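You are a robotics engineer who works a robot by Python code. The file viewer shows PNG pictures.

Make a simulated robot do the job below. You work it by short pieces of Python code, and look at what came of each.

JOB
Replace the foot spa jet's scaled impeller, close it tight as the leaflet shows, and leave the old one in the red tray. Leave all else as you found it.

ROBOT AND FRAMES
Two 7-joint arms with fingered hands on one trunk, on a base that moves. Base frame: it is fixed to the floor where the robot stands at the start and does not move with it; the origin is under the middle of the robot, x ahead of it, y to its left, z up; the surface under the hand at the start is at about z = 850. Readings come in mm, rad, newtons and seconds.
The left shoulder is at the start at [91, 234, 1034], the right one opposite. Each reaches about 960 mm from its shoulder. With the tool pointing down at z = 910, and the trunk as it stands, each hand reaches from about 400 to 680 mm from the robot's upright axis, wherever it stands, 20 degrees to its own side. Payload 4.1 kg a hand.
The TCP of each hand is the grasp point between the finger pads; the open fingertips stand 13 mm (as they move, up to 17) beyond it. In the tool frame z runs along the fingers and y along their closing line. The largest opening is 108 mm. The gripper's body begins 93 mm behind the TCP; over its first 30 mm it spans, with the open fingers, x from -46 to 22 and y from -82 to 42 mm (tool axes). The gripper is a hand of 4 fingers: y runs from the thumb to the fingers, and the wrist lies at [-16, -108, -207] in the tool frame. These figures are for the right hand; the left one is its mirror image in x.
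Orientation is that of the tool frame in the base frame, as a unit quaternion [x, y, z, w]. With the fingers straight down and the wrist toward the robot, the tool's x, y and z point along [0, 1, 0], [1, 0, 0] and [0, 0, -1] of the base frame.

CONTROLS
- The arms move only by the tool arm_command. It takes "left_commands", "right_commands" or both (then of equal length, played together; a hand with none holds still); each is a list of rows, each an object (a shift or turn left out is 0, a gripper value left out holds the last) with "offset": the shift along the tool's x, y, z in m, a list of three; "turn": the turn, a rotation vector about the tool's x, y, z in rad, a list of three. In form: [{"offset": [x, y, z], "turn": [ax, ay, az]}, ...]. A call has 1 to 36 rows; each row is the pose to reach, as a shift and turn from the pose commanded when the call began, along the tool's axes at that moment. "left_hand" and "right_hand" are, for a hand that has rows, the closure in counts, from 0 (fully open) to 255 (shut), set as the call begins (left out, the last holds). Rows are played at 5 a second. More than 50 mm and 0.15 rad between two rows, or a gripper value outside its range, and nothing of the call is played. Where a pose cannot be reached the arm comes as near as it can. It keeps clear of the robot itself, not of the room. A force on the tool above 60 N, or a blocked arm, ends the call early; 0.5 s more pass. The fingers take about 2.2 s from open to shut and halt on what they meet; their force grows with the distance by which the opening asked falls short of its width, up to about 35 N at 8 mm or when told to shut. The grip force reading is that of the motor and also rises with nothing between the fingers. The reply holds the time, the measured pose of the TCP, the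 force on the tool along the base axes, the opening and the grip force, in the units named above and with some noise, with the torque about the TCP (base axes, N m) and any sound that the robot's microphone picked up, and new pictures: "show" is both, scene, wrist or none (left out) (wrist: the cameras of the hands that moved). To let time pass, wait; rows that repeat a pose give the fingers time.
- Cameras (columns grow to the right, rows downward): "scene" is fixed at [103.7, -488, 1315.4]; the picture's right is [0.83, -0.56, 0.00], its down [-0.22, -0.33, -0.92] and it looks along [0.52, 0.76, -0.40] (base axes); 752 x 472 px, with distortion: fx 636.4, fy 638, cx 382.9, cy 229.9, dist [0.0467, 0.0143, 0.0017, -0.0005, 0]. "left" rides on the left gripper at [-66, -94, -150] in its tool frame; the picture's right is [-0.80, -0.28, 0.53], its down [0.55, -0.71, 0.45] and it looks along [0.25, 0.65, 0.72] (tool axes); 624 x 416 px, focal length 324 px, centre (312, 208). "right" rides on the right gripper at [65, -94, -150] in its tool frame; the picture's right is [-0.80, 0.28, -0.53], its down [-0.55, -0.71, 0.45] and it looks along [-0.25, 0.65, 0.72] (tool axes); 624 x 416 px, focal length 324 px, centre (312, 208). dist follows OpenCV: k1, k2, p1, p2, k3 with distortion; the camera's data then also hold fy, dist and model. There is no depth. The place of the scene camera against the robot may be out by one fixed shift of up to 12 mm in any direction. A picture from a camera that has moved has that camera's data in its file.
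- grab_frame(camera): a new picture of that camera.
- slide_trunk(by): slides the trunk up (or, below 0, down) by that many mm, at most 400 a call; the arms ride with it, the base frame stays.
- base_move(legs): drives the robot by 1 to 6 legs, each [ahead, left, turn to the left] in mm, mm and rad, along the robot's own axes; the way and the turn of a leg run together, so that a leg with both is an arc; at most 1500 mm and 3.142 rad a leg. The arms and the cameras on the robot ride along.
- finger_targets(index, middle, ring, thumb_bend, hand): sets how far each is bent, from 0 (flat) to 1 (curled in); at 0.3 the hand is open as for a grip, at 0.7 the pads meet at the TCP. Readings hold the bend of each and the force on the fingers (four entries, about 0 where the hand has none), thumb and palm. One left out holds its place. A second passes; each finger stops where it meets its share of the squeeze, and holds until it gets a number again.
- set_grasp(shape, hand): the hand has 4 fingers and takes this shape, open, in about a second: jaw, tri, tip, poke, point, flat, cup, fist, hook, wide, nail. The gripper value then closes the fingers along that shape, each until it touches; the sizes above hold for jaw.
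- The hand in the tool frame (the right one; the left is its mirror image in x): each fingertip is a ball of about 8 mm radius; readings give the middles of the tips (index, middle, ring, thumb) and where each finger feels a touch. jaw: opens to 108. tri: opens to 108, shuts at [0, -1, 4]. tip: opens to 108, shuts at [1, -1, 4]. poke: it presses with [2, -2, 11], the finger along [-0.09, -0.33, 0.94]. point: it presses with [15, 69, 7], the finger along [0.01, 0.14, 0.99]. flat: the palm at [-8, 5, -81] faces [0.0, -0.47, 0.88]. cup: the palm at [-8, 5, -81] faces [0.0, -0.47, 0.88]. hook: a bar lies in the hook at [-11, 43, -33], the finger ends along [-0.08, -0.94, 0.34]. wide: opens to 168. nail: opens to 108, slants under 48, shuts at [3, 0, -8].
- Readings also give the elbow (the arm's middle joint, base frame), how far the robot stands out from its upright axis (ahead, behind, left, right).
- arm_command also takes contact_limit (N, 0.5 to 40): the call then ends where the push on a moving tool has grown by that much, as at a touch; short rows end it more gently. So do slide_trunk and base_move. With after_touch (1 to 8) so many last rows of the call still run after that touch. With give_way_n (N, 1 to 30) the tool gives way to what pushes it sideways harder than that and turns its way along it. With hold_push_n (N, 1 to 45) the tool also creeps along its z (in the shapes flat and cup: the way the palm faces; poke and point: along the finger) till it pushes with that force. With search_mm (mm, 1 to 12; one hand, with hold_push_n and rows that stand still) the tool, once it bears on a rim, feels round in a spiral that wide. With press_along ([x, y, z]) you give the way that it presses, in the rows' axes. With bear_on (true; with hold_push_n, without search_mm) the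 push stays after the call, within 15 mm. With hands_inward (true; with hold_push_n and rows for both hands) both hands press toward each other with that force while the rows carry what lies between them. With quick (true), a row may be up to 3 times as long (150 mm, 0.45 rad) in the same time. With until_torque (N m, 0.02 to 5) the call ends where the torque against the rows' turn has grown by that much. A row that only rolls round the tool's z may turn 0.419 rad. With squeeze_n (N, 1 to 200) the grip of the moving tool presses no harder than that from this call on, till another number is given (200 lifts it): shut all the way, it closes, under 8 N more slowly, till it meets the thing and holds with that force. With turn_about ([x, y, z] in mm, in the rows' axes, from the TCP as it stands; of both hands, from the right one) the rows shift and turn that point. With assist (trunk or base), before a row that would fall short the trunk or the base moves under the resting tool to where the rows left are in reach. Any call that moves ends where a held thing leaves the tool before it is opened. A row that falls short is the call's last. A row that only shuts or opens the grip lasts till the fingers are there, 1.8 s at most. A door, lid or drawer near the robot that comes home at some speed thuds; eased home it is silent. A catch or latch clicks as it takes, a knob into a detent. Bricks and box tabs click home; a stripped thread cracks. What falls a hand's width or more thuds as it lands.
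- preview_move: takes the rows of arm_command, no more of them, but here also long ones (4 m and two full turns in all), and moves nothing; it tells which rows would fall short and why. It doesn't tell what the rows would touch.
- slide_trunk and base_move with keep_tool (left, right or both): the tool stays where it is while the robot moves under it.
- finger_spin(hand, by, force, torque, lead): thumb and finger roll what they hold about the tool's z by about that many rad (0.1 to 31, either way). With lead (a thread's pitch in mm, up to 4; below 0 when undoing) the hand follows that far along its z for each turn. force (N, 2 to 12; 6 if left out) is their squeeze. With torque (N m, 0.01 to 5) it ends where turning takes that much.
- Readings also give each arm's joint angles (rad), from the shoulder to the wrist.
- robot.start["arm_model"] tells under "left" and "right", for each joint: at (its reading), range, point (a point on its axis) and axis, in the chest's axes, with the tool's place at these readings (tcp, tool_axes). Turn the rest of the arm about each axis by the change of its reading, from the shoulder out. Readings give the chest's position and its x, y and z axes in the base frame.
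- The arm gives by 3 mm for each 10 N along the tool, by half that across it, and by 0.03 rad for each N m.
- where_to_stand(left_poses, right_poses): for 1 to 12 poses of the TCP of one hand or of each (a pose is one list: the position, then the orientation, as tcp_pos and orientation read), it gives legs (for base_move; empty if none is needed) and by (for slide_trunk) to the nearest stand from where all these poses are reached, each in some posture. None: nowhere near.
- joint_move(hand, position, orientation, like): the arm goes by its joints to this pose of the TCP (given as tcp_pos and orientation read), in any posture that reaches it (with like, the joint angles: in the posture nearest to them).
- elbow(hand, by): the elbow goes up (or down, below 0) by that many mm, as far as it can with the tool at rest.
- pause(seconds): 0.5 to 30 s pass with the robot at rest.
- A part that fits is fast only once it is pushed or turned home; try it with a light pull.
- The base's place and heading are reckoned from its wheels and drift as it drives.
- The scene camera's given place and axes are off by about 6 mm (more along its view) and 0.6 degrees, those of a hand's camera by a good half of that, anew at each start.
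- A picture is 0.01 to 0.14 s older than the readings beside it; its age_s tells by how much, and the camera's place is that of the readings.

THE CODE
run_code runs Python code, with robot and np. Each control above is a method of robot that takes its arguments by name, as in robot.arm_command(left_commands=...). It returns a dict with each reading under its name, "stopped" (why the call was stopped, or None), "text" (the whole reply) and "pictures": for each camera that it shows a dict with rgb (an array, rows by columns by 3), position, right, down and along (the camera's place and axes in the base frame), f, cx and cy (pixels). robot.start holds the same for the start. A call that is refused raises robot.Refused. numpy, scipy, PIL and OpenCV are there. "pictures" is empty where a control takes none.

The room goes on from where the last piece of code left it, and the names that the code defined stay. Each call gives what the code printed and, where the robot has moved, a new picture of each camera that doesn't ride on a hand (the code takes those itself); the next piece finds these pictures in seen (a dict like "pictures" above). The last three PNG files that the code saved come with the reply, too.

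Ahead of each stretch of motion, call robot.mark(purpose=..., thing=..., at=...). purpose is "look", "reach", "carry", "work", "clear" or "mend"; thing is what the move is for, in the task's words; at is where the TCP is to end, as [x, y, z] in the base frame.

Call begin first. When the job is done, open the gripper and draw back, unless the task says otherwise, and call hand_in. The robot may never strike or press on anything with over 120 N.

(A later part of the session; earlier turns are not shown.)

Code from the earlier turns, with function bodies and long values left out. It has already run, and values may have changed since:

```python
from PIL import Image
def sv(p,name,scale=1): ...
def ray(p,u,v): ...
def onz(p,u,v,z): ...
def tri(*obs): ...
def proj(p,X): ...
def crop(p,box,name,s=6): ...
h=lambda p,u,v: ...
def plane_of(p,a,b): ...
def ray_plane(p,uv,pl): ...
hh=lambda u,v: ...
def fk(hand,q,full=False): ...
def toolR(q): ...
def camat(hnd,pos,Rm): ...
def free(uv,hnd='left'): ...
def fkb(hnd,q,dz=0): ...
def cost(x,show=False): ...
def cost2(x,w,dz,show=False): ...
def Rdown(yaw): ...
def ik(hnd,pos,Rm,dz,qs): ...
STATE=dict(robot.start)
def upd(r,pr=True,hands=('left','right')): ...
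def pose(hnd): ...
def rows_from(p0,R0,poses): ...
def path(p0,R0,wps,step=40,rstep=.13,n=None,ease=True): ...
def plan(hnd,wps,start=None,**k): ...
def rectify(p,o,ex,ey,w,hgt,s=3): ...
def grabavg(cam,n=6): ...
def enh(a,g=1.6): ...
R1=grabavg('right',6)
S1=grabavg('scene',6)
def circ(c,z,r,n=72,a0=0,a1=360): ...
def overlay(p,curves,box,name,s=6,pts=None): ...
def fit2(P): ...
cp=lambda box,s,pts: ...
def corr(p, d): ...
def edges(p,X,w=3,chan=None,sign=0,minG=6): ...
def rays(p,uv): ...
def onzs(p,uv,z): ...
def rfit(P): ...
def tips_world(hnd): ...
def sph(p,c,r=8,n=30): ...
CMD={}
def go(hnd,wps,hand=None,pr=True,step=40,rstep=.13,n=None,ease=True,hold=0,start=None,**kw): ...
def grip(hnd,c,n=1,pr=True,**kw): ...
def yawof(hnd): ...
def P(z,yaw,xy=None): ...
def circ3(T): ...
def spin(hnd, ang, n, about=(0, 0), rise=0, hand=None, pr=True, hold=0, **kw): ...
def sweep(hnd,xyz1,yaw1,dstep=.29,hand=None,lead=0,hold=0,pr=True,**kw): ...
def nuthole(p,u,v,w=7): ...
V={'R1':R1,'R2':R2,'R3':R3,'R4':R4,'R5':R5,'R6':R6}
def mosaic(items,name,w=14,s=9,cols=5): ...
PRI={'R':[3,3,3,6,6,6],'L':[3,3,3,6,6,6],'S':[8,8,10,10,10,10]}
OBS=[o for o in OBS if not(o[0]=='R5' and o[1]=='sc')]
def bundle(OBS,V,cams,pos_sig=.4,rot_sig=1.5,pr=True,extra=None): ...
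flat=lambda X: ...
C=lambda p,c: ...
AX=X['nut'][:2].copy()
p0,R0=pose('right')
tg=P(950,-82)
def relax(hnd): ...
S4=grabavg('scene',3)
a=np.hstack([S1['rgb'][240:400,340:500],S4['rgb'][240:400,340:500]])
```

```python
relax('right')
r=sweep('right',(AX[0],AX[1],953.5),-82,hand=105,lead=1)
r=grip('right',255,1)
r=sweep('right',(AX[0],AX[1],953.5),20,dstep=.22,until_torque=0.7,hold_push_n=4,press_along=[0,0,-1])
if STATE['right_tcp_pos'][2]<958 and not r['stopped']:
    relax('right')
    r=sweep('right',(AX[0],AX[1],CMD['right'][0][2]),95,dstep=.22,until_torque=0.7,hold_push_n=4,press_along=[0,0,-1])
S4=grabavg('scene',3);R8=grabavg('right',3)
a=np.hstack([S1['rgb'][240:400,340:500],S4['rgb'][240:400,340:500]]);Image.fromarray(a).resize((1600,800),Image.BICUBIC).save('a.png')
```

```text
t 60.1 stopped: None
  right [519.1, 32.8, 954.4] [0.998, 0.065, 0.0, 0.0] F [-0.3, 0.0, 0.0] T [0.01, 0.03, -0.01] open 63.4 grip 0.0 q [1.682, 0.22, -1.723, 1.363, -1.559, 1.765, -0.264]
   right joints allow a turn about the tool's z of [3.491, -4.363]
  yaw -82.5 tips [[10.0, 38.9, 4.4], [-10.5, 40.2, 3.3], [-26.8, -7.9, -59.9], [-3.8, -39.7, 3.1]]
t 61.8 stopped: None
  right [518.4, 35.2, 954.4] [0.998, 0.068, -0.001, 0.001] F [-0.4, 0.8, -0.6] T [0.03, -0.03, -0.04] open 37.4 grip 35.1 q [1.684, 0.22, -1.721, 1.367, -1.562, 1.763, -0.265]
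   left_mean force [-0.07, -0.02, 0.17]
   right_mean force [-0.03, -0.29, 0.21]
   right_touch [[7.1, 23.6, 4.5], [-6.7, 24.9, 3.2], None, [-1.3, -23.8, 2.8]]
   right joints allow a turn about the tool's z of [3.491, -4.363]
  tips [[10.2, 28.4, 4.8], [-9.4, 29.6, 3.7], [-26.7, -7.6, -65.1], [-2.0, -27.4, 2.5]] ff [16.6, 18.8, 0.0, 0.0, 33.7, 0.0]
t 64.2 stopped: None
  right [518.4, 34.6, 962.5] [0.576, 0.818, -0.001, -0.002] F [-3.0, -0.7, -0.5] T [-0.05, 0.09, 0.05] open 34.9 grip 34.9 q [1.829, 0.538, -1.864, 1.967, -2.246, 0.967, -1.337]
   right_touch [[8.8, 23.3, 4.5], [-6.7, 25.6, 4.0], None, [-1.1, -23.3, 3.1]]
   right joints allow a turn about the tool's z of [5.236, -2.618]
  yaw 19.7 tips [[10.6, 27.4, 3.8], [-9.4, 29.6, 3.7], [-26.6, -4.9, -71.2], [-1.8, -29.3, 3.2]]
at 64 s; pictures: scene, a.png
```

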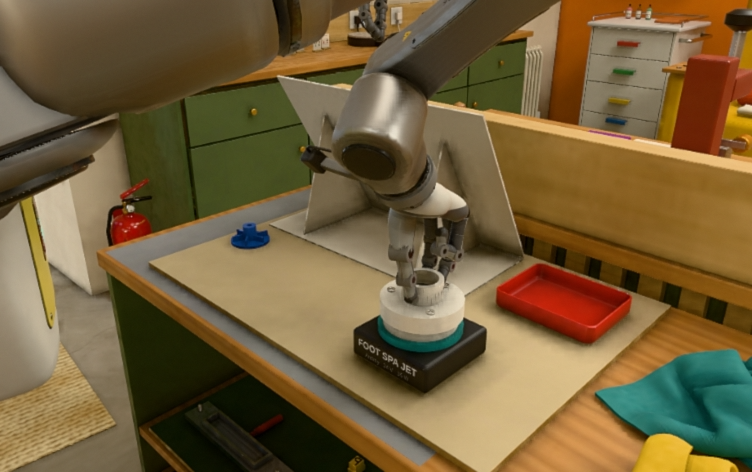

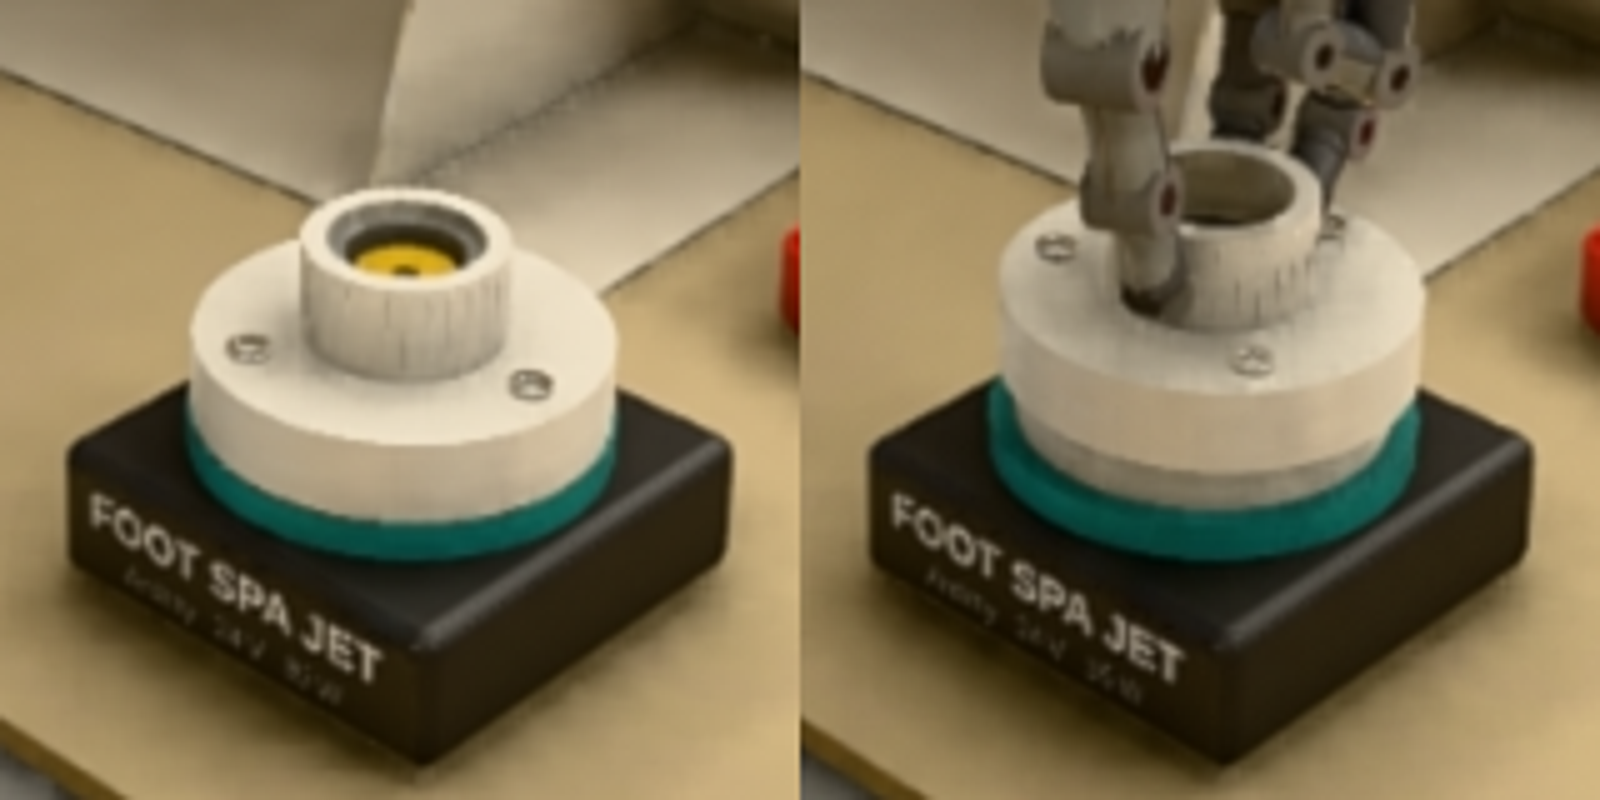

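```python
relax('right')
COV=np.array([455.,255.])
robot.mark(purpose='carry',thing="the jet's cover",at=[455,255,900])
wps=[P(985,20,(517.5,34.3)),P(1008,20,(517.5,34.3)),P(1012,22,(503,85)),P(975,28,(465,220)),P(935,30,COV),P(910,30,COV)]
print(robot.preview_move(right_commands=plan('right',wps,start=CMD['right'],step=25))['text'])
r=go('right',wps,step=25)
print(r['text'][-400:])
S6=grabavg('scene',4);crop(S6,(240,200,500,400),'a.png',5)
```

```text
every row is in reach
right fingertips at the last pose, as now bent (base frame): [[473.0, 278.0, 905.0], [484.0, 261.0, 905.0], [463.0, 229.0, 980.0], [432.0, 239.0, 906.0]]
t 67.7 stopped: None
  right [453.7, 255.5, 907.5] [0.501, 0.866, 0.003, 0.002] F [0.0, 0.1, 0.0] T [-0.02, 0.0, 0.02] open 35.6 grip 34.7 q [1.824, -0.016, -1.772, 1.515, -2.164, 0.97, -1.421]
   right_touch [[7.5, 23.1, 3.4], [-8.0, 25.0, 3.4], None, [-1.4, -22.9, 3.1]]
   right joints allow a turn about the tool's z of [1.047, -0.698]
ngles: [1.824, -0.016, -1.772, 1.515, -2.164, 0.97, -1.421]
right_elbow: [436.9, -65.7, 1323.1]
right joints allow a turn about the tool's z of: [1.047, -0.698]
trunk travel left (down, up): [-770.0, 170.0]
robot x, y, heading: [-1.2, -1.4, -0.0]
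stands out: [842.0, 289.0, 452.0, 317.0]
chest position: [6.5, 2.6, 1262.8]
chest axes: [[1.0, 0.0, -0.0049], [0.0, 1.0, -0.0021], [0.0049, 0.0021, 1.0]]
at 68 s; pictures: scene, a.png
```

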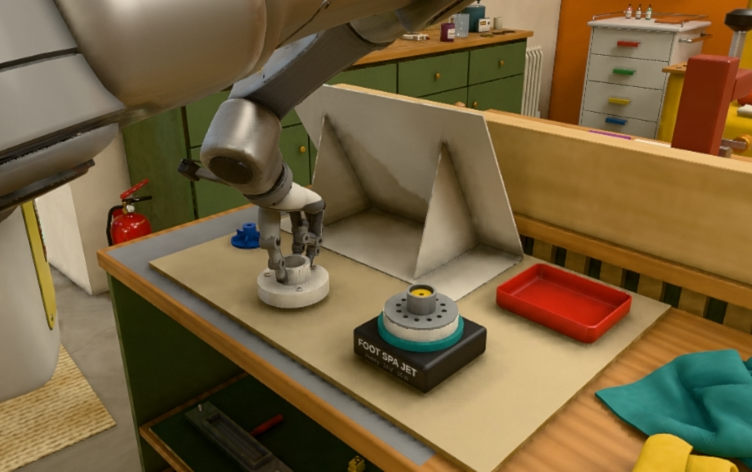

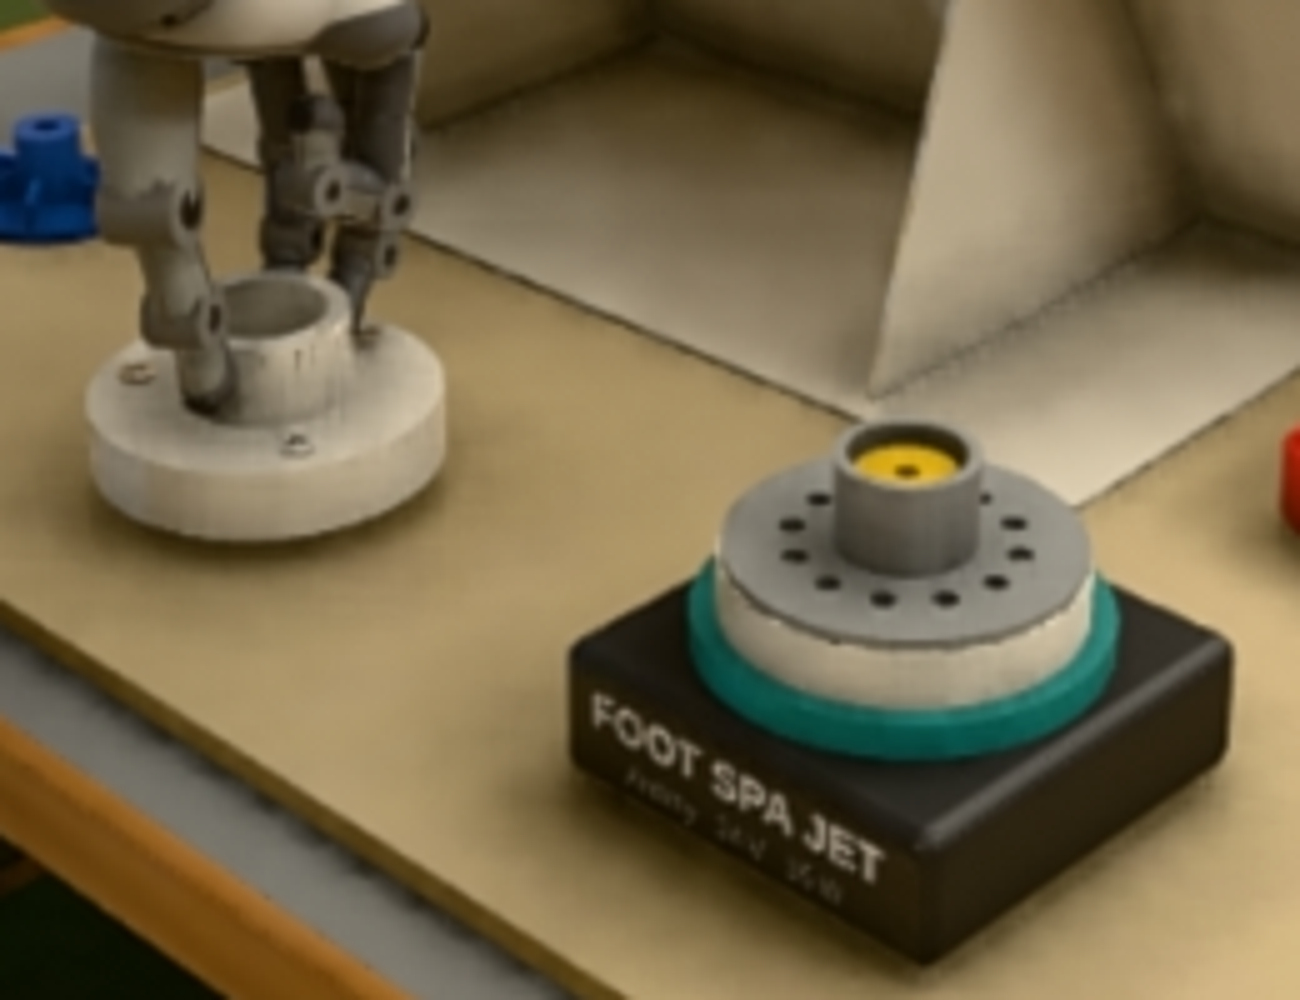

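```python
CMD['right']=None
p0,R0=pose('right')
r=go('right',[(p0-[0,0,13],R0)],step=2.6,ease=False,contact_limit=3)
print(r['text'][:200])
Sc=C(S6,'S')
for z,rr,nm in ((951,17.5,'collar'),(926,45.5,'plate')):
    e=edges(Sc,circ(AX,z,rr,90),2.5,minG=5)
    for dz in(-2,0,2): print(nm,z+dz,rfit(onzs(Sc,e,z+dz)))
overlay(Sc,[circ(AX,951,17.5),circ(AX,926,45.5),circ(AX,926,17.5)],(370,270,480,360),'a.png',10)
```

```text
t 69.3 stopped: stopped in row 5 (right hand): the force on the tool changed by as much as was asked; the commanded pose now lies on the row's line, as far along as the tool got
  right [454.6, 254.6, 898.6] [0.501, 0.866, 0.003, 0.002] F [-0.3, 0.1, -0.3] T [-0.03, 0.0, -0.03] open 35.6 grip 35.0 q [1.808, -0.024, -1.784, 1.506, -2.18, 0.967, -1.412]
   right_touch [[6.7, 24.0, 3.7], [-8.2, 24.7, 4.1], None, [-2.0, -23.0, 2.6]]
   right joints allow a turn about the tool's z of [1.222, -0.698]
   stopped in row 5 (right hand) the force on the tool changed by as much as was asked; the commanded pose now lies on the row's line, as far along as the tool got
time: 69.3
left_tcp_pos: [694.5, 294.9, 1231.5]
left_orientation: [-0.324, 0.9, -0.268, -0.119]
left_wrist_force: [0.0, -0.5, 0.3]
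left_ft_torque: [-0.01, 0.01, -0.02]
left_opening: 107.7
left_grip_fo
collar 949 ([519.38, 34.5], np.float64(15.82), 0.46)
collar 951 ([517.15, 31.67], np.float64(15.73), 0.46)
collar 953 ([514.91, 28.84], np.float64(15.65), 0.46)
plate 924 ([519.49, 35.3], np.float64(46.33), 0.54)
plate 926 ([517.4, 32.64], np.float64(46.1), 0.53)
plate 928 ([515.31, 29.99], np.float64(45.86), 0.53)
at 69 s; pictures: scene, a.png
```

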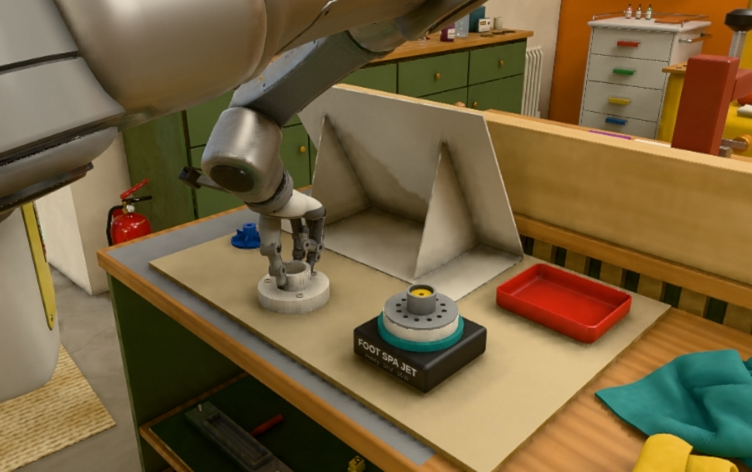

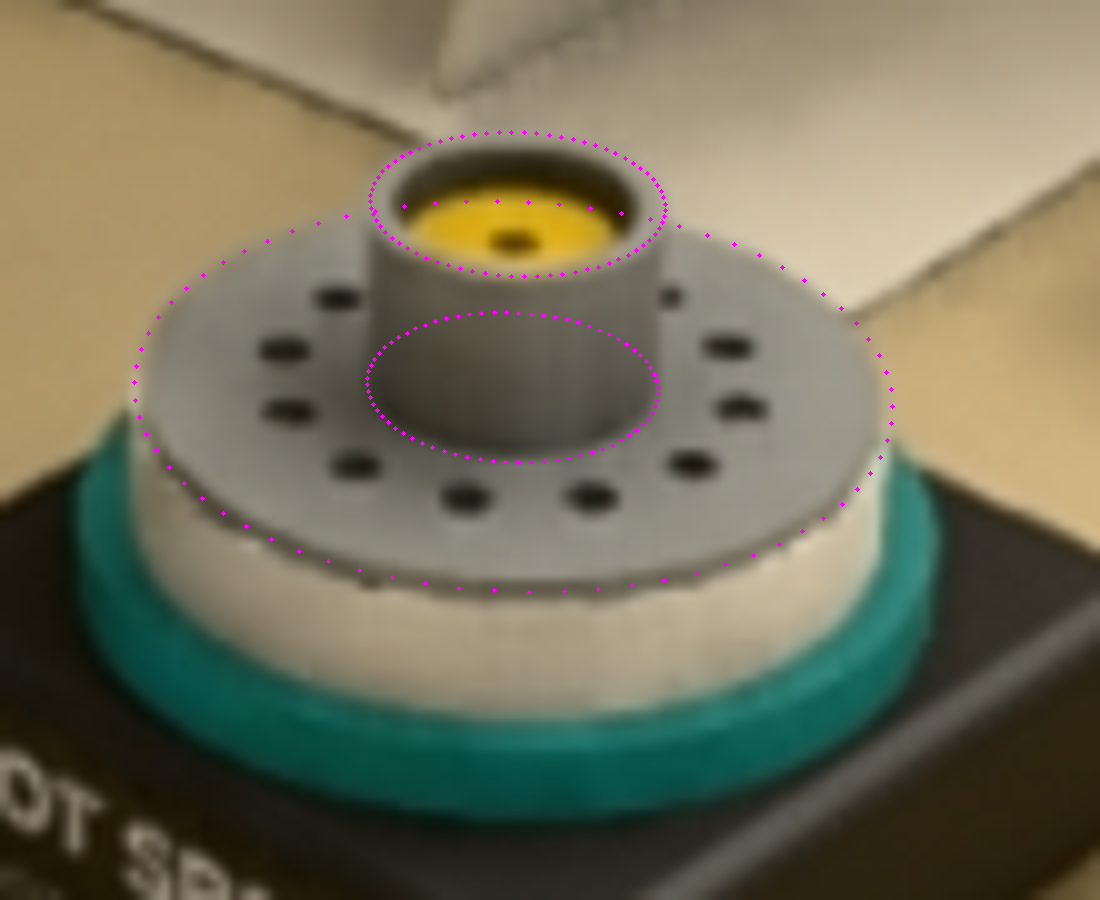

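```python
COVgrip=pose('right')
robot.mark(purpose='clear',thing="the jet's cover",at=[455,255,935])
r=grip('right',108,1,pr=False)
CMD['right']=None
robot.mark(purpose='reach',thing="the strainer plate",at=[518.5,33.7,944])
r=go('right',[P(930,30,COV),P(975,24,(468,205)),P(992,10,(505,75)),P(978,5)],step=30,hand=115)
R9=grabavg('right',3);Rc=C(R9,'R')
overlay(Rc,[circ(AX,950.5,17.3),circ(AX,927,44.5),circ(AX,945.6,12.5)],(190,200,370,400),'a.png',5)
```

```text
t 73.5 stopped: None
  right [518.9, 33.4, 979.1] [0.675, 0.738, 0.0, -0.003] F [0.4, 0.1, -0.1] T [-0.01, -0.01, -0.01] open 58.9 grip 0.2 q [1.866, 0.499, -1.829, 1.95, -2.133, 1.136, -1.164]
   right joints allow a turn about the tool's z of [5.061, -2.793]
at 73 s; pictures: scene, a.png
```

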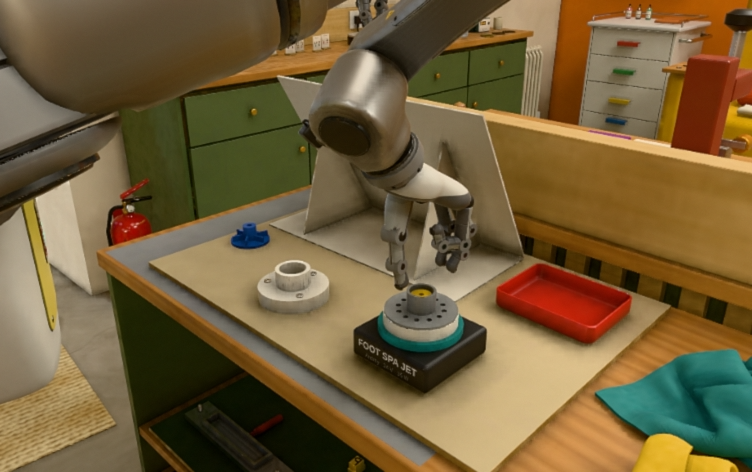

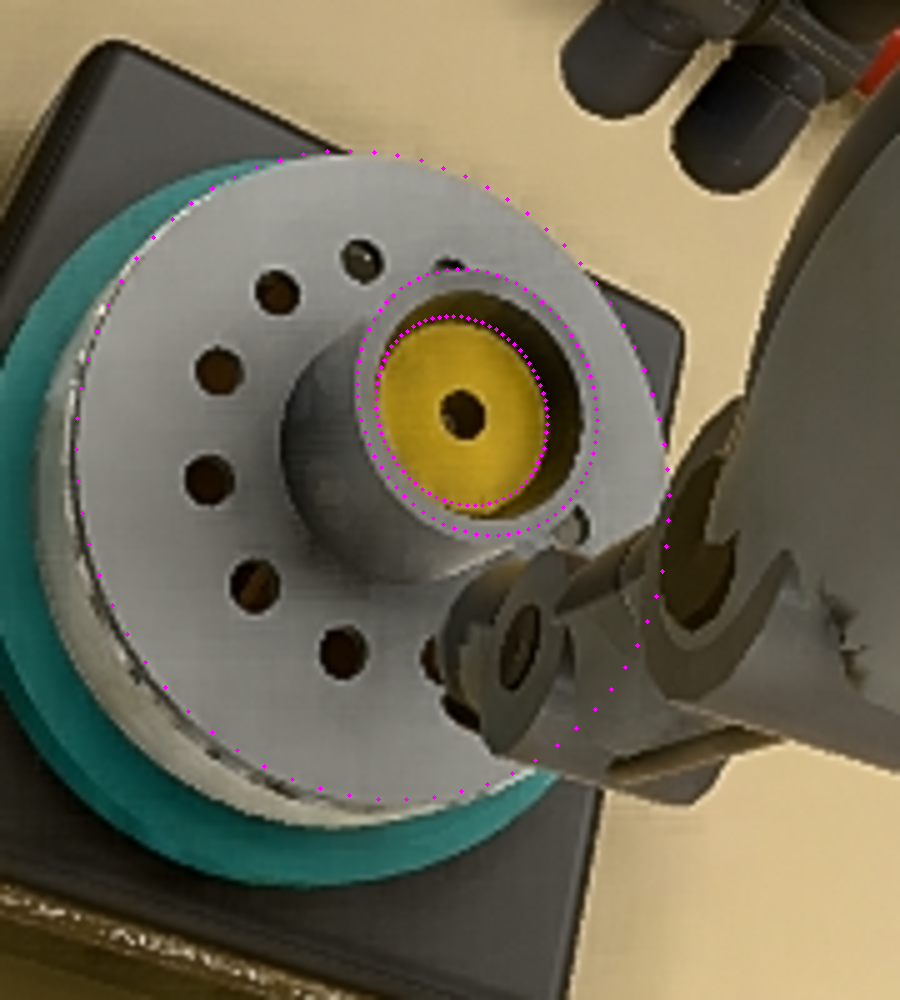

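```python
CMD['right']=None
r=go('right',[P(945,5)],step=18,hand=135,pr=False)
r=grip('right',255,1,squeeze_n=16)
R10=grabavg('right',3);STRgrip=pose('right')
robot.mark(purpose='work',thing="the strainer plate",at=[518.5,33.7,957])
p0,R0=CMD['right']
r=go('right',[(p0+[0,0,12],R0)],step=4,ease=False,contact_limit=8)
S7=grabavg('scene',3);crop(S7,(340,240,500,400),'a.png',6)
```

```text
t 75.9 stopped: None
  right [518.7, 33.9, 943.9] [0.675, 0.738, 0.0, 0.002] F [-0.3, -0.4, 0.2] T [0.01, 0.01, 0.02] open 29.9 grip 16.1 q [1.819, 0.449, -1.868, 1.925, -2.203, 1.138, -1.114]
   left_mean force [0.24, -0.11, -0.06]
   right_mean force [0.09, -0.33, 0.15]
   right_touch [[7.1, 14.5, 4.5], [-5.9, 15.0, 4.8], None, [-2.5, -17.7, 3.1]]
   right joints allow a turn about the tool's z of [4.887, -2.967]
  tips [[9.7, 19.6, 4.0], [-8.5, 21.1, 3.9], [-26.4, -8.1, -61.7], [-0.8, -24.6, 2.3]] ff [5.6, 5.5, 0.0, 0.0, 10.6, 0.1]
t 77.0 stopped: None
  right [519.3, 33.1, 956.7] [0.675, 0.738, 0.0, 0.002] F [-0.2, 0.2, -0.2] T [-0.01, 0.0, 0.01] open 28.1 grip 15.9 q [1.84, 0.463, -1.857, 1.934, -2.178, 1.138, -1.127]
   right_touch [[7.1, 14.8, 3.8], [-7.4, 15.5, 4.0], None, [-2.4, -19.2, 3.8]]
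   right joints allow a turn about the tool's z of [5.061, -2.967]
at 77 s; pictures: scene, a.png
```

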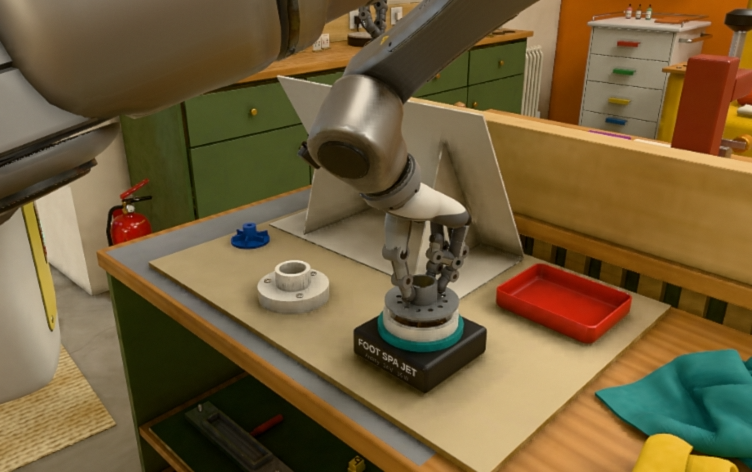

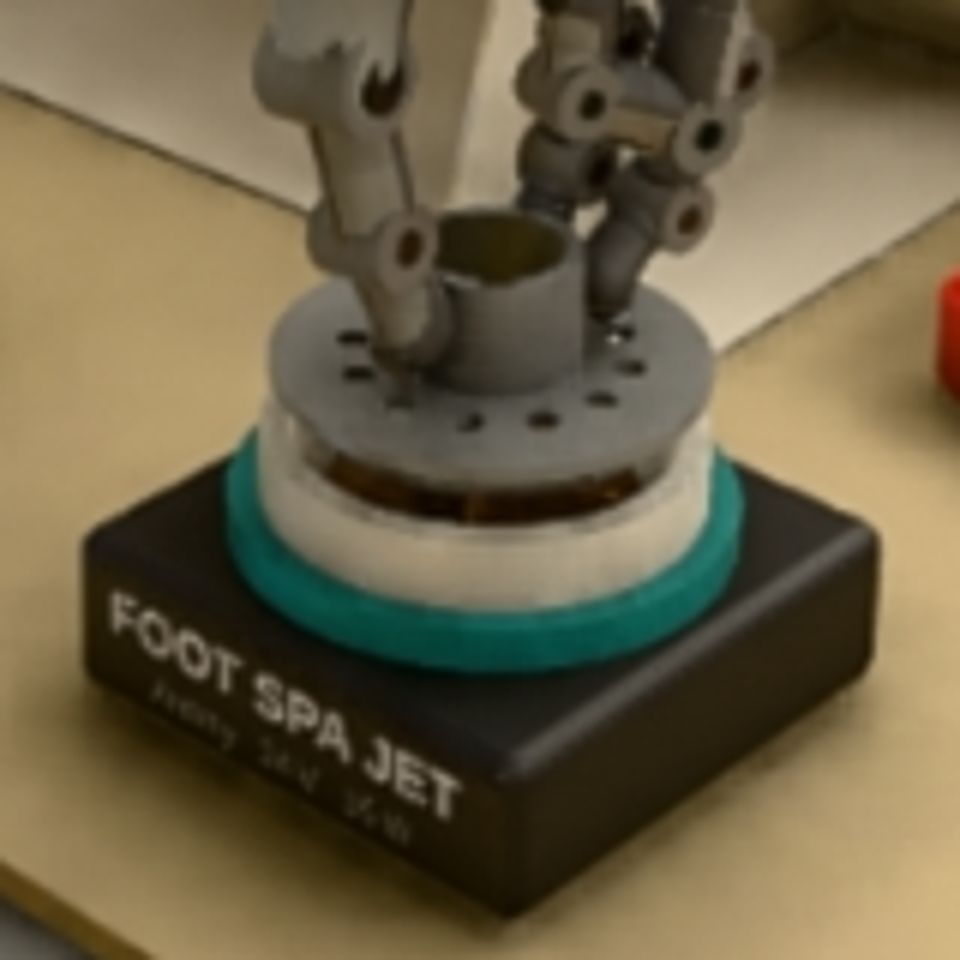

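```python
R1c=C(R1,'R')
m1=onz(*h(R1c,397,803),860);m2=onz(*h(R1c,547,253),860);b1=onz(*h(R1c,208,653),860);b2=onz(*h(R1c,308,440),895);b3=onz(*h(R1c,75,352),895)
print(m1,m2,b1,b2,b3)
TRAY=np.array([onz(*h(R1c,*uv),885) for uv in [(340,172),(518,266),(478,373),(275,272)]]);print(TRAY,TRAY.mean(0))
STR=np.array([555.,-78.])
def dline(p,a,b):
    d=(b-a)[:2]/np.linalg.norm((b-a)[:2]);return abs(d[0]*(p[1]-a[1])-d[1]*(p[0]-a[0]))
print('room',dline(STR,m1,m2),dline(STR,b1,b2))
assert dline(STR,m1,m2)>48 and dline(STR,b1,b2)>52
robot.mark(purpose='carry',thing="the strainer plate",at=[555,-78,885])
p0,R0=CMD['right']
r=go('right',[(p0+[0,0,14],R0),(p0+[0,0,28],R0),P(988,4,(530,-10)),P(965,0,(551,-68)),P(930,0,STR),P(893,0,STR)],step=22)
p0,R0=CMD['right']
r=go('right',[(p0-[0,0,14],R0)],step=2.8,ease=False,contact_limit=3)
R11=grabavg('right',3);sv(R11,'r.png',2)
S8=grabavg('scene',4);crop(S8,(340,260,560,440),'a.png',5)
```

```text
[ 450.3 -160.5  860. ] [888.8 -65.8 860. ] [475.  -36.4 860. ] [586.8 -12.  895. ] [563.5 102.2 895. ]
[[791.3  93.8 885. ]
 [823.2 -51.5 885. ]
 [704.5 -72.  885. ]
 [681.   71.2 885. ]] [750.   10.4 885. ]
room 58.5276793134223 57.700942693625045
t 79.9 stopped: None
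  right [555.9, -78.8, 892.8] [0.707, 0.708, -0.001, 0.005] F [-0.2, 0.5, -0.7] T [0.04, 0.01, 0.0] open 27.8 grip 15.7 q [1.681, 0.648, -1.97, 1.95, -2.386, 1.07, -1.11]
   right_touch [[7.9, 14.6, 3.7], [-7.2, 16.5, 3.9], None, [-2.3, -17.7, 3.5]]
   right joints allow a turn about the tool's z of [5.061, -2.443]
t 81.4 stopped: stopped in row 5 (right hand): the force on the tool changed by as much as was asked; the commanded pose now lies on the row's line, as far along as the tool got
  right [553.6, -78.5, 886.0] [0.707, 0.708, -0.001, 0.005] F [0.1, -0.6, 0.3] T [-0.02, -0.02, -0.04] open 26.9 grip 16.0 q [1.667, 0.642, -1.972, 1.943, -2.4, 1.072, -1.105]
   right_touch [[6.4, 14.7, 3.7], [-7.0, 16.1, 4.6], None, [-1.0, -19.2, 2.9]]
   right joints allow a turn about the tool's z of [5.061, -2.443]
   stopped in row 5 (right hand) the force on the tool changed by as much as was asked; the commanded pose now lies on the row's line, as far along as the tool got
at 81 s; pictures: scene, r.png, a.png
```

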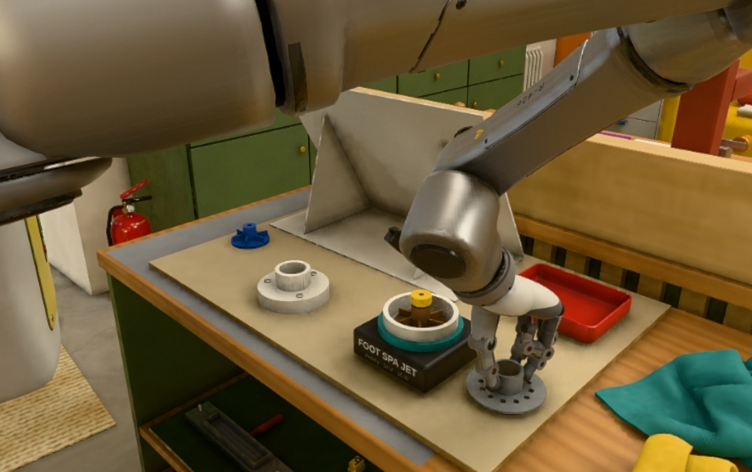

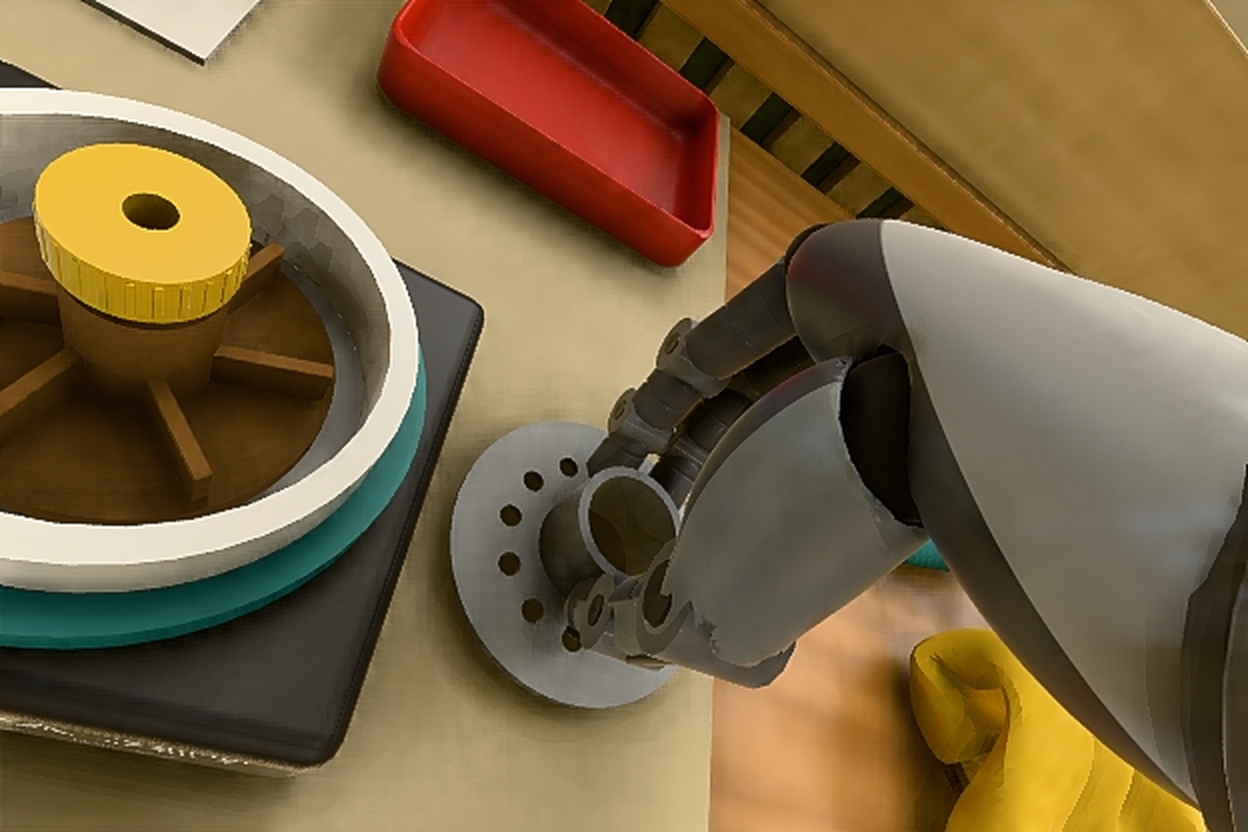

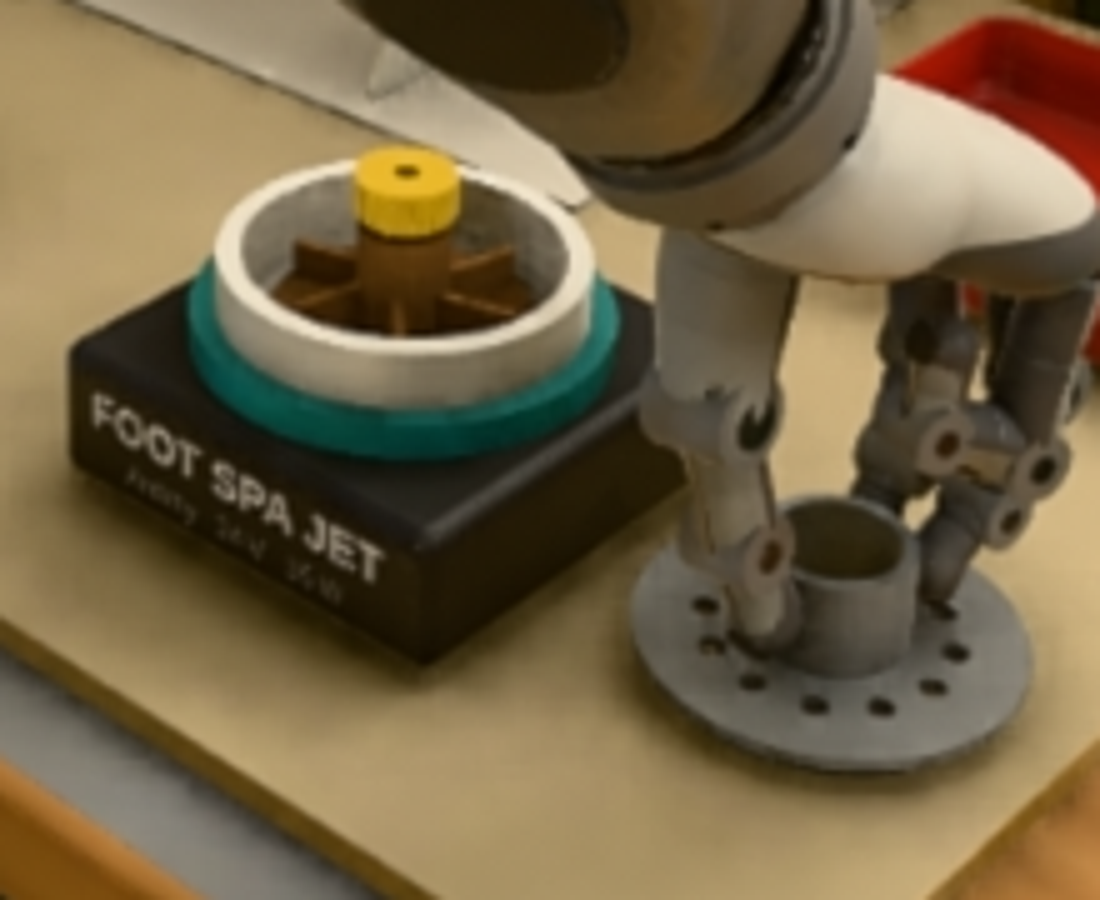

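```python
STRset=pose('right')
V['R9']=R9;V['R11']=R11
OBS+=[('R9','nut',nuthole(R9,282,282.5),.3),('R11','nut',hh(151,211.5),.5),('R11','sc',hh(202,60),.7)]
D,X=bundle(OBS,V,PRI,extra=flat,pr=False);print(D,X['nut'],X['sc'])
AX=X['nut'][:2].copy();Rc=C(R11,'R')
cs=[circ(AX,945.6,12.6),circ(AX,945.6,3.1,20),circ(AX,934,12.6),circ(AX,924.5,44.5),circ(AX,924.5,39),circ(AX,905,33)]
overlay(Rc,cs,(0,30,230,340),'a.png',4)
overlay(C(S8,'S'),cs,(375,280,470,355),'b.png',12)
```

```text
{'R': array([-1. ,  5.2, -3.4,  0.9,  2.2, -2.3]), 'L': array([-1.5, -2.6,  3.4, -5.2, -1.2, -3. ]), 'S': array([ 1.8, -4.3, -5.7, -8.1,  4.5,  0.5])} [518.3  33.4 945. ] [638.1 107.3 861.3]
at 81 s; pictures: a.png, b.png
```

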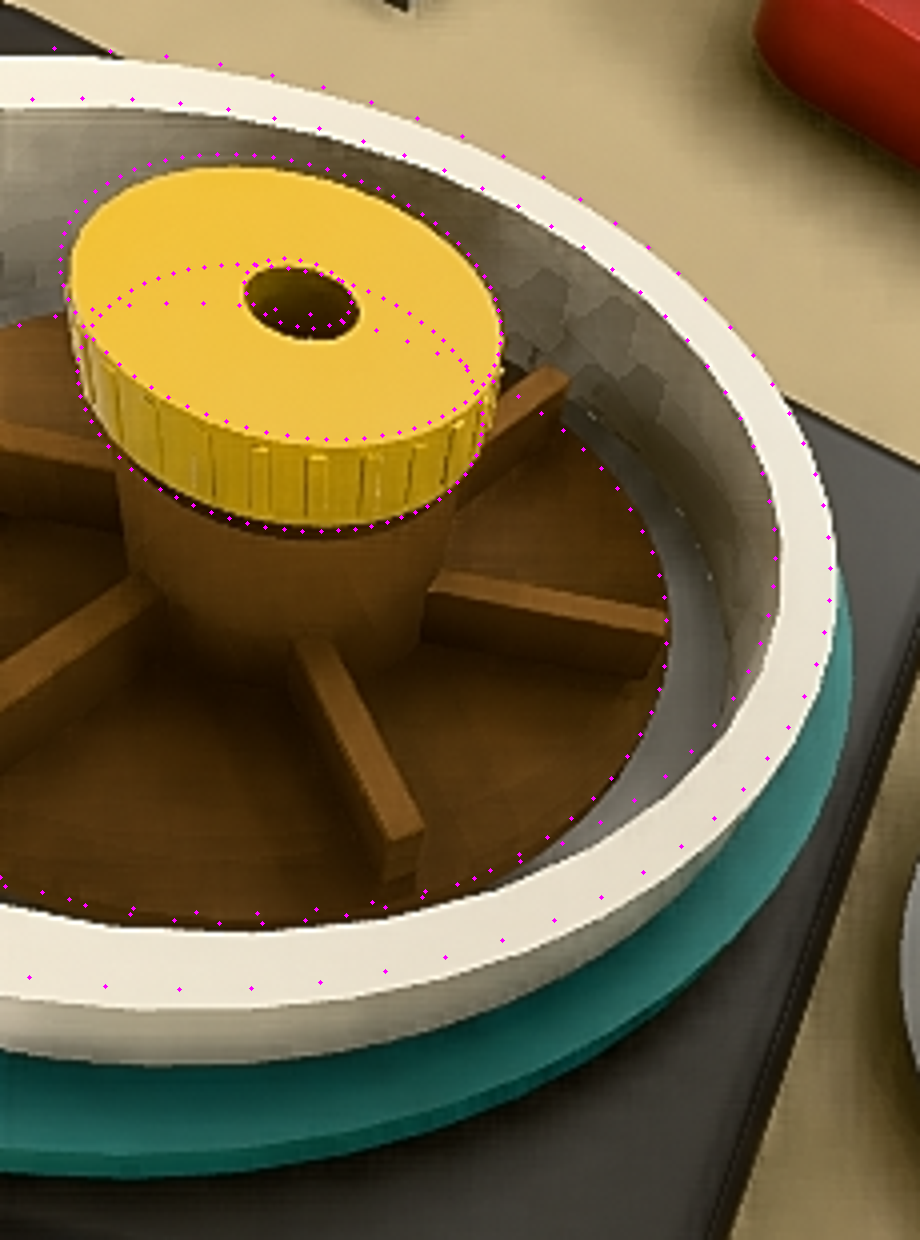

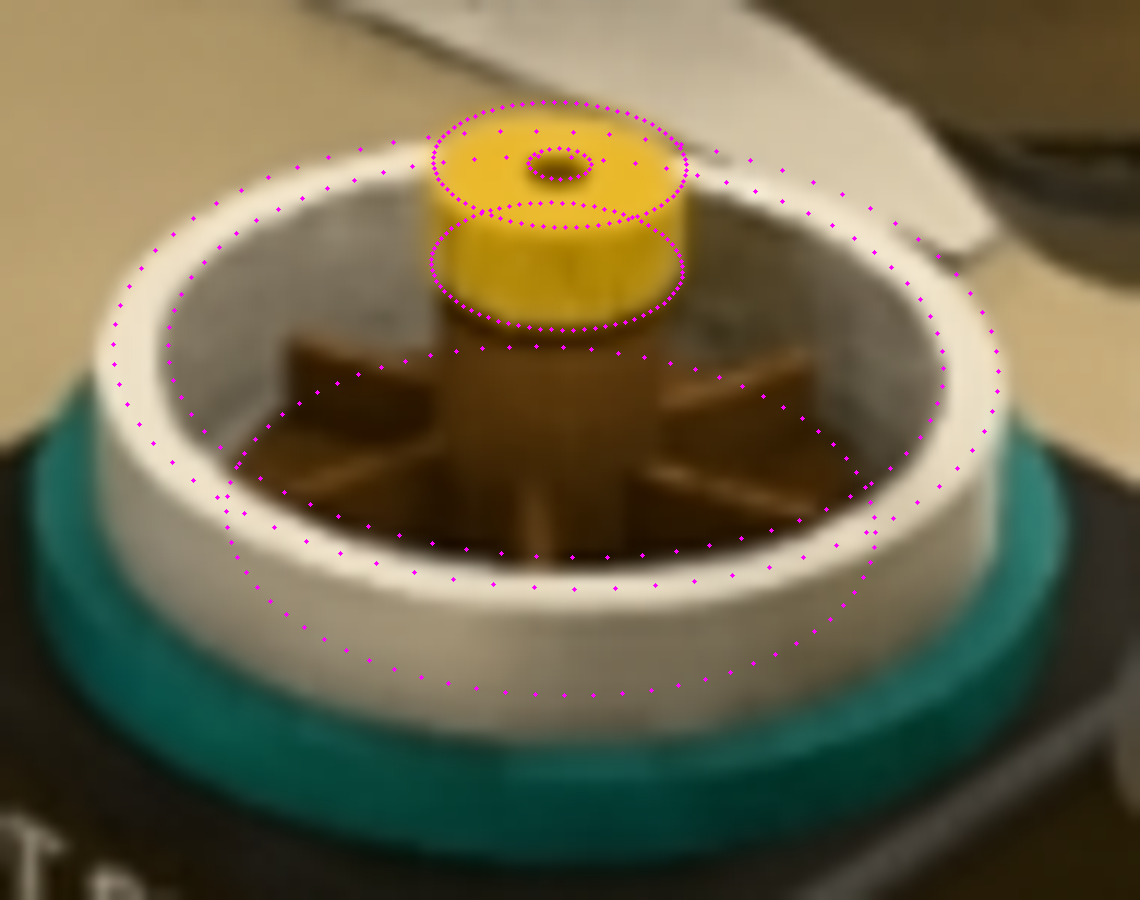

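```python
robot.mark(purpose='clear',thing="the strainer plate",at=[554,-78,920])
r=grip('right',135,1,pr=False,squeeze_n=200)
CMD['right']=None;p0,R0=pose('right')
robot.mark(purpose='reach',thing="the yellow nut",at=[518.3,33.4,943.5])
r=go('right',[(p0+[0,0,35],R0),P(965,0,(546,-55)),P(988,0,(524,15)),P(980,0)],step=30)
r=upd(robot.set_grasp(shape='tip',hand='right'),True,['right']);print(r['right_fingertips'])
R12=grabavg('right',3);CMD['right']=None
r=go('right',[P(943.5,0)],step=12,hand=140)
print(r['right_fingertips'])
R13=grabavg('right',3);Rc=C(R13,'R')
overlay(Rc,[circ(AX,945,12.6),circ(AX,934,12.6)]+[sph(Rc,t,7) for t in tips_world('right')],(230,200,380,370),'a.png',6)
```

```text
t 84.8 stopped: None
  right [520.7, 35.2, 980.3] [0.707, 0.707, -0.002, -0.002] F [-0.3, 0.4, -0.7] T [0.0, -0.04, 0.0] open 49.5 grip 0.1 q [1.861, 0.476, -1.817, 1.925, -2.098, 1.194, -1.11]
   right joints allow a turn about the tool's z of [5.236, -2.967]
t 85.7 stopped: None
  right [520.5, 33.9, 980.1] [0.707, 0.707, -0.001, -0.003] F [-0.7, 0.8, 0.2] T [-0.01, 0.0, -0.01] open 103.9 grip 0.0 q [1.861, 0.48, -1.817, 1.927, -2.1, 1.192, -1.11]
[[0.8, 59.6, 3.4], [-9.9, -4.2, -47.2], [-27.0, -7.7, -61.0], [-7.5, -60.9, 2.2]]
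t 87.0 stopped: None
  right [518.1, 32.1, 943.3] [0.707, 0.707, 0.003, 0.001] F [0.5, 0.3, -0.1] T [-0.01, 0.03, 0.0] open 56.3 grip 0.1 q [1.799, 0.435, -1.847, 1.915, -2.187, 1.204, -1.051]
   right joints allow a turn about the tool's z of [4.887, -2.967]
[[-0.3, 34.5, 4.2], [-10.6, -3.3, -51.0], [-27.0, -7.7, -61.0], [-3.6, -34.3, 2.4]]
at 87 s; pictures: scene, a.png
```

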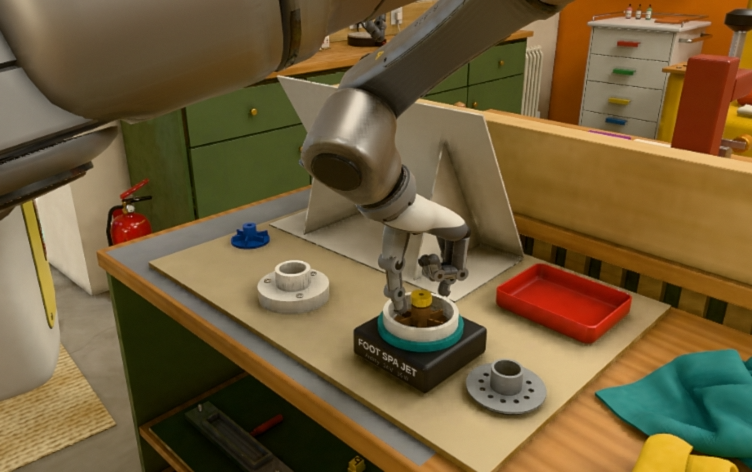

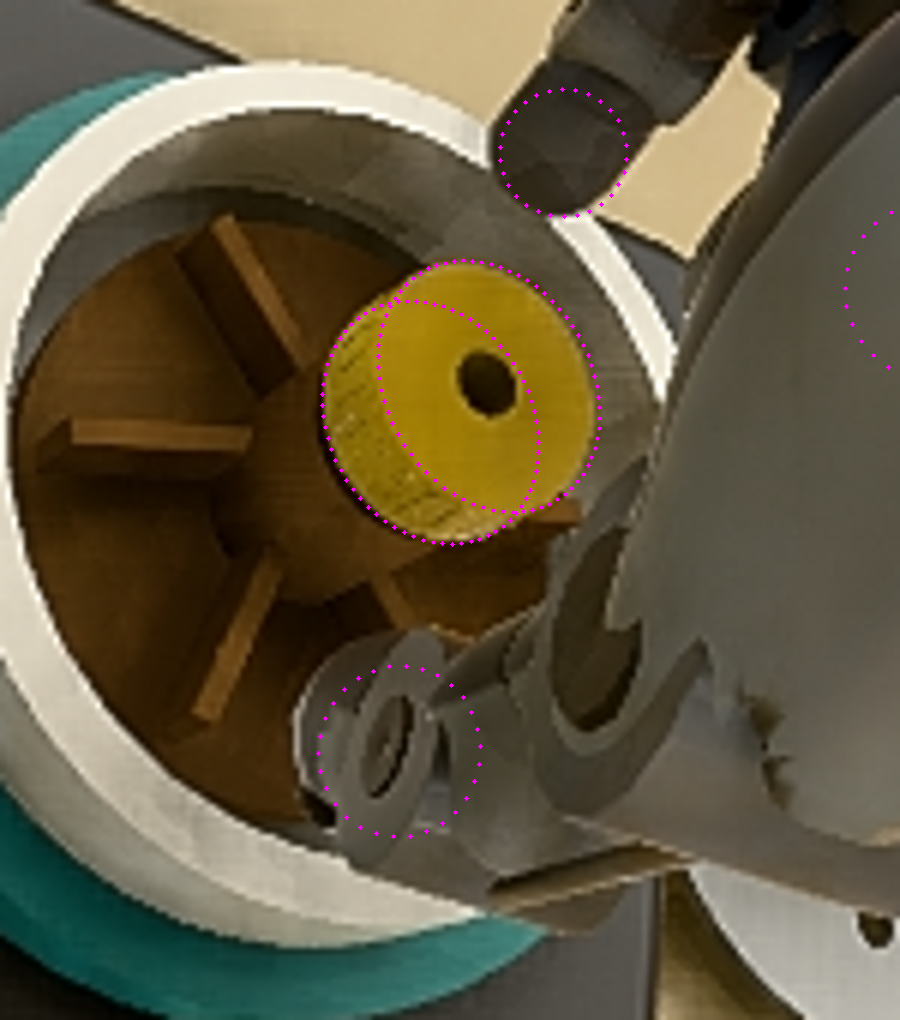

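```python
robot.mark(purpose='work',thing="the yellow nut",at=[518.3,33.7,944])
CMD['right']=None
r=go('right',[P(943.5,0,(518.6,33.8))],n=1,hand=178)
r=upd(robot.finger_spin(hand='right',by=-3.1,force=8,torque=0.3,lead=-1.25),True,['right'])
print(r['text'][:400]);print(r['right_fingertips'])
R14=grabavg('right',3);Rc=C(R14,'R')
overlay(Rc,[circ(AX,945,12.6),circ(AX,934,12.6)],(230,200,380,370),'a.png',6)
S9=grabavg('scene',4);a=np.hstack([S8['rgb'][270:350,380:465],S9['rgb'][270:350,380:465]]);Image.fromarray(a).resize((1530,720),Image.BICUBIC).save('b.png')
```

```text
t 87.8 stopped: None
  right [518.3, 35.4, 943.2] [0.707, 0.707, -0.002, 0.001] F [-1.1, 0.8, -0.1] T [-0.03, -0.01, 0.01] open 40.2 grip 0.0 q [1.801, 0.429, -1.847, 1.902, -2.171, 1.203, -1.065]
   right joints allow a turn about the tool's z of [4.887, -2.967]
t 128.5 stopped: None
  right [515.5, 21.6, 945.3] [-0.221, 0.975, -0.002, -0.008] F [0.2, 0.1, 0.4] T [-0.02, 0.03, -0.01] open 51.5 grip 0.2 q [2.065, 0.311, -2.407, 1.569, -2.655, -0.646, -2.073]
   left_mean force [-0.15, -0.07, 0.11]
   right_mean force [-0.13, -0.48, -0.34]
   fingers rolled -3.107
   strokes 4
time: 128.5
left_tcp_pos: [695.8, 293.7, 1232.4]
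left_orientation: [-0.324, 0.9, -0.268, -0.119]
left_wrist_force: [0.4, -0.4, -0.4]
left_mean force: [-0.15, -0.07, 0.11]
left_ft_torque: [-0.01, 0.01, 0.01]
left_opening: 107.7
left_grip_force: 0.1
left_shape: jaw
left_bend: [0.3, 0.3, 0.3, 0.3]
left_finger forces: [0.0, 0.1, 0.0, 0.1, 0.0, 0.1]
left_fingertips: [[-8.5, 60.9, 3.6], [9.9, 61.6, 5.2]
[[0.4, 31.8, 3.6], [-10.6, -3.3, -51.0], [-27.0, -7.7, -61.0], [-3.7, -33.3, 2.6]]
at 128 s; pictures: scene, a.png, b.png
```

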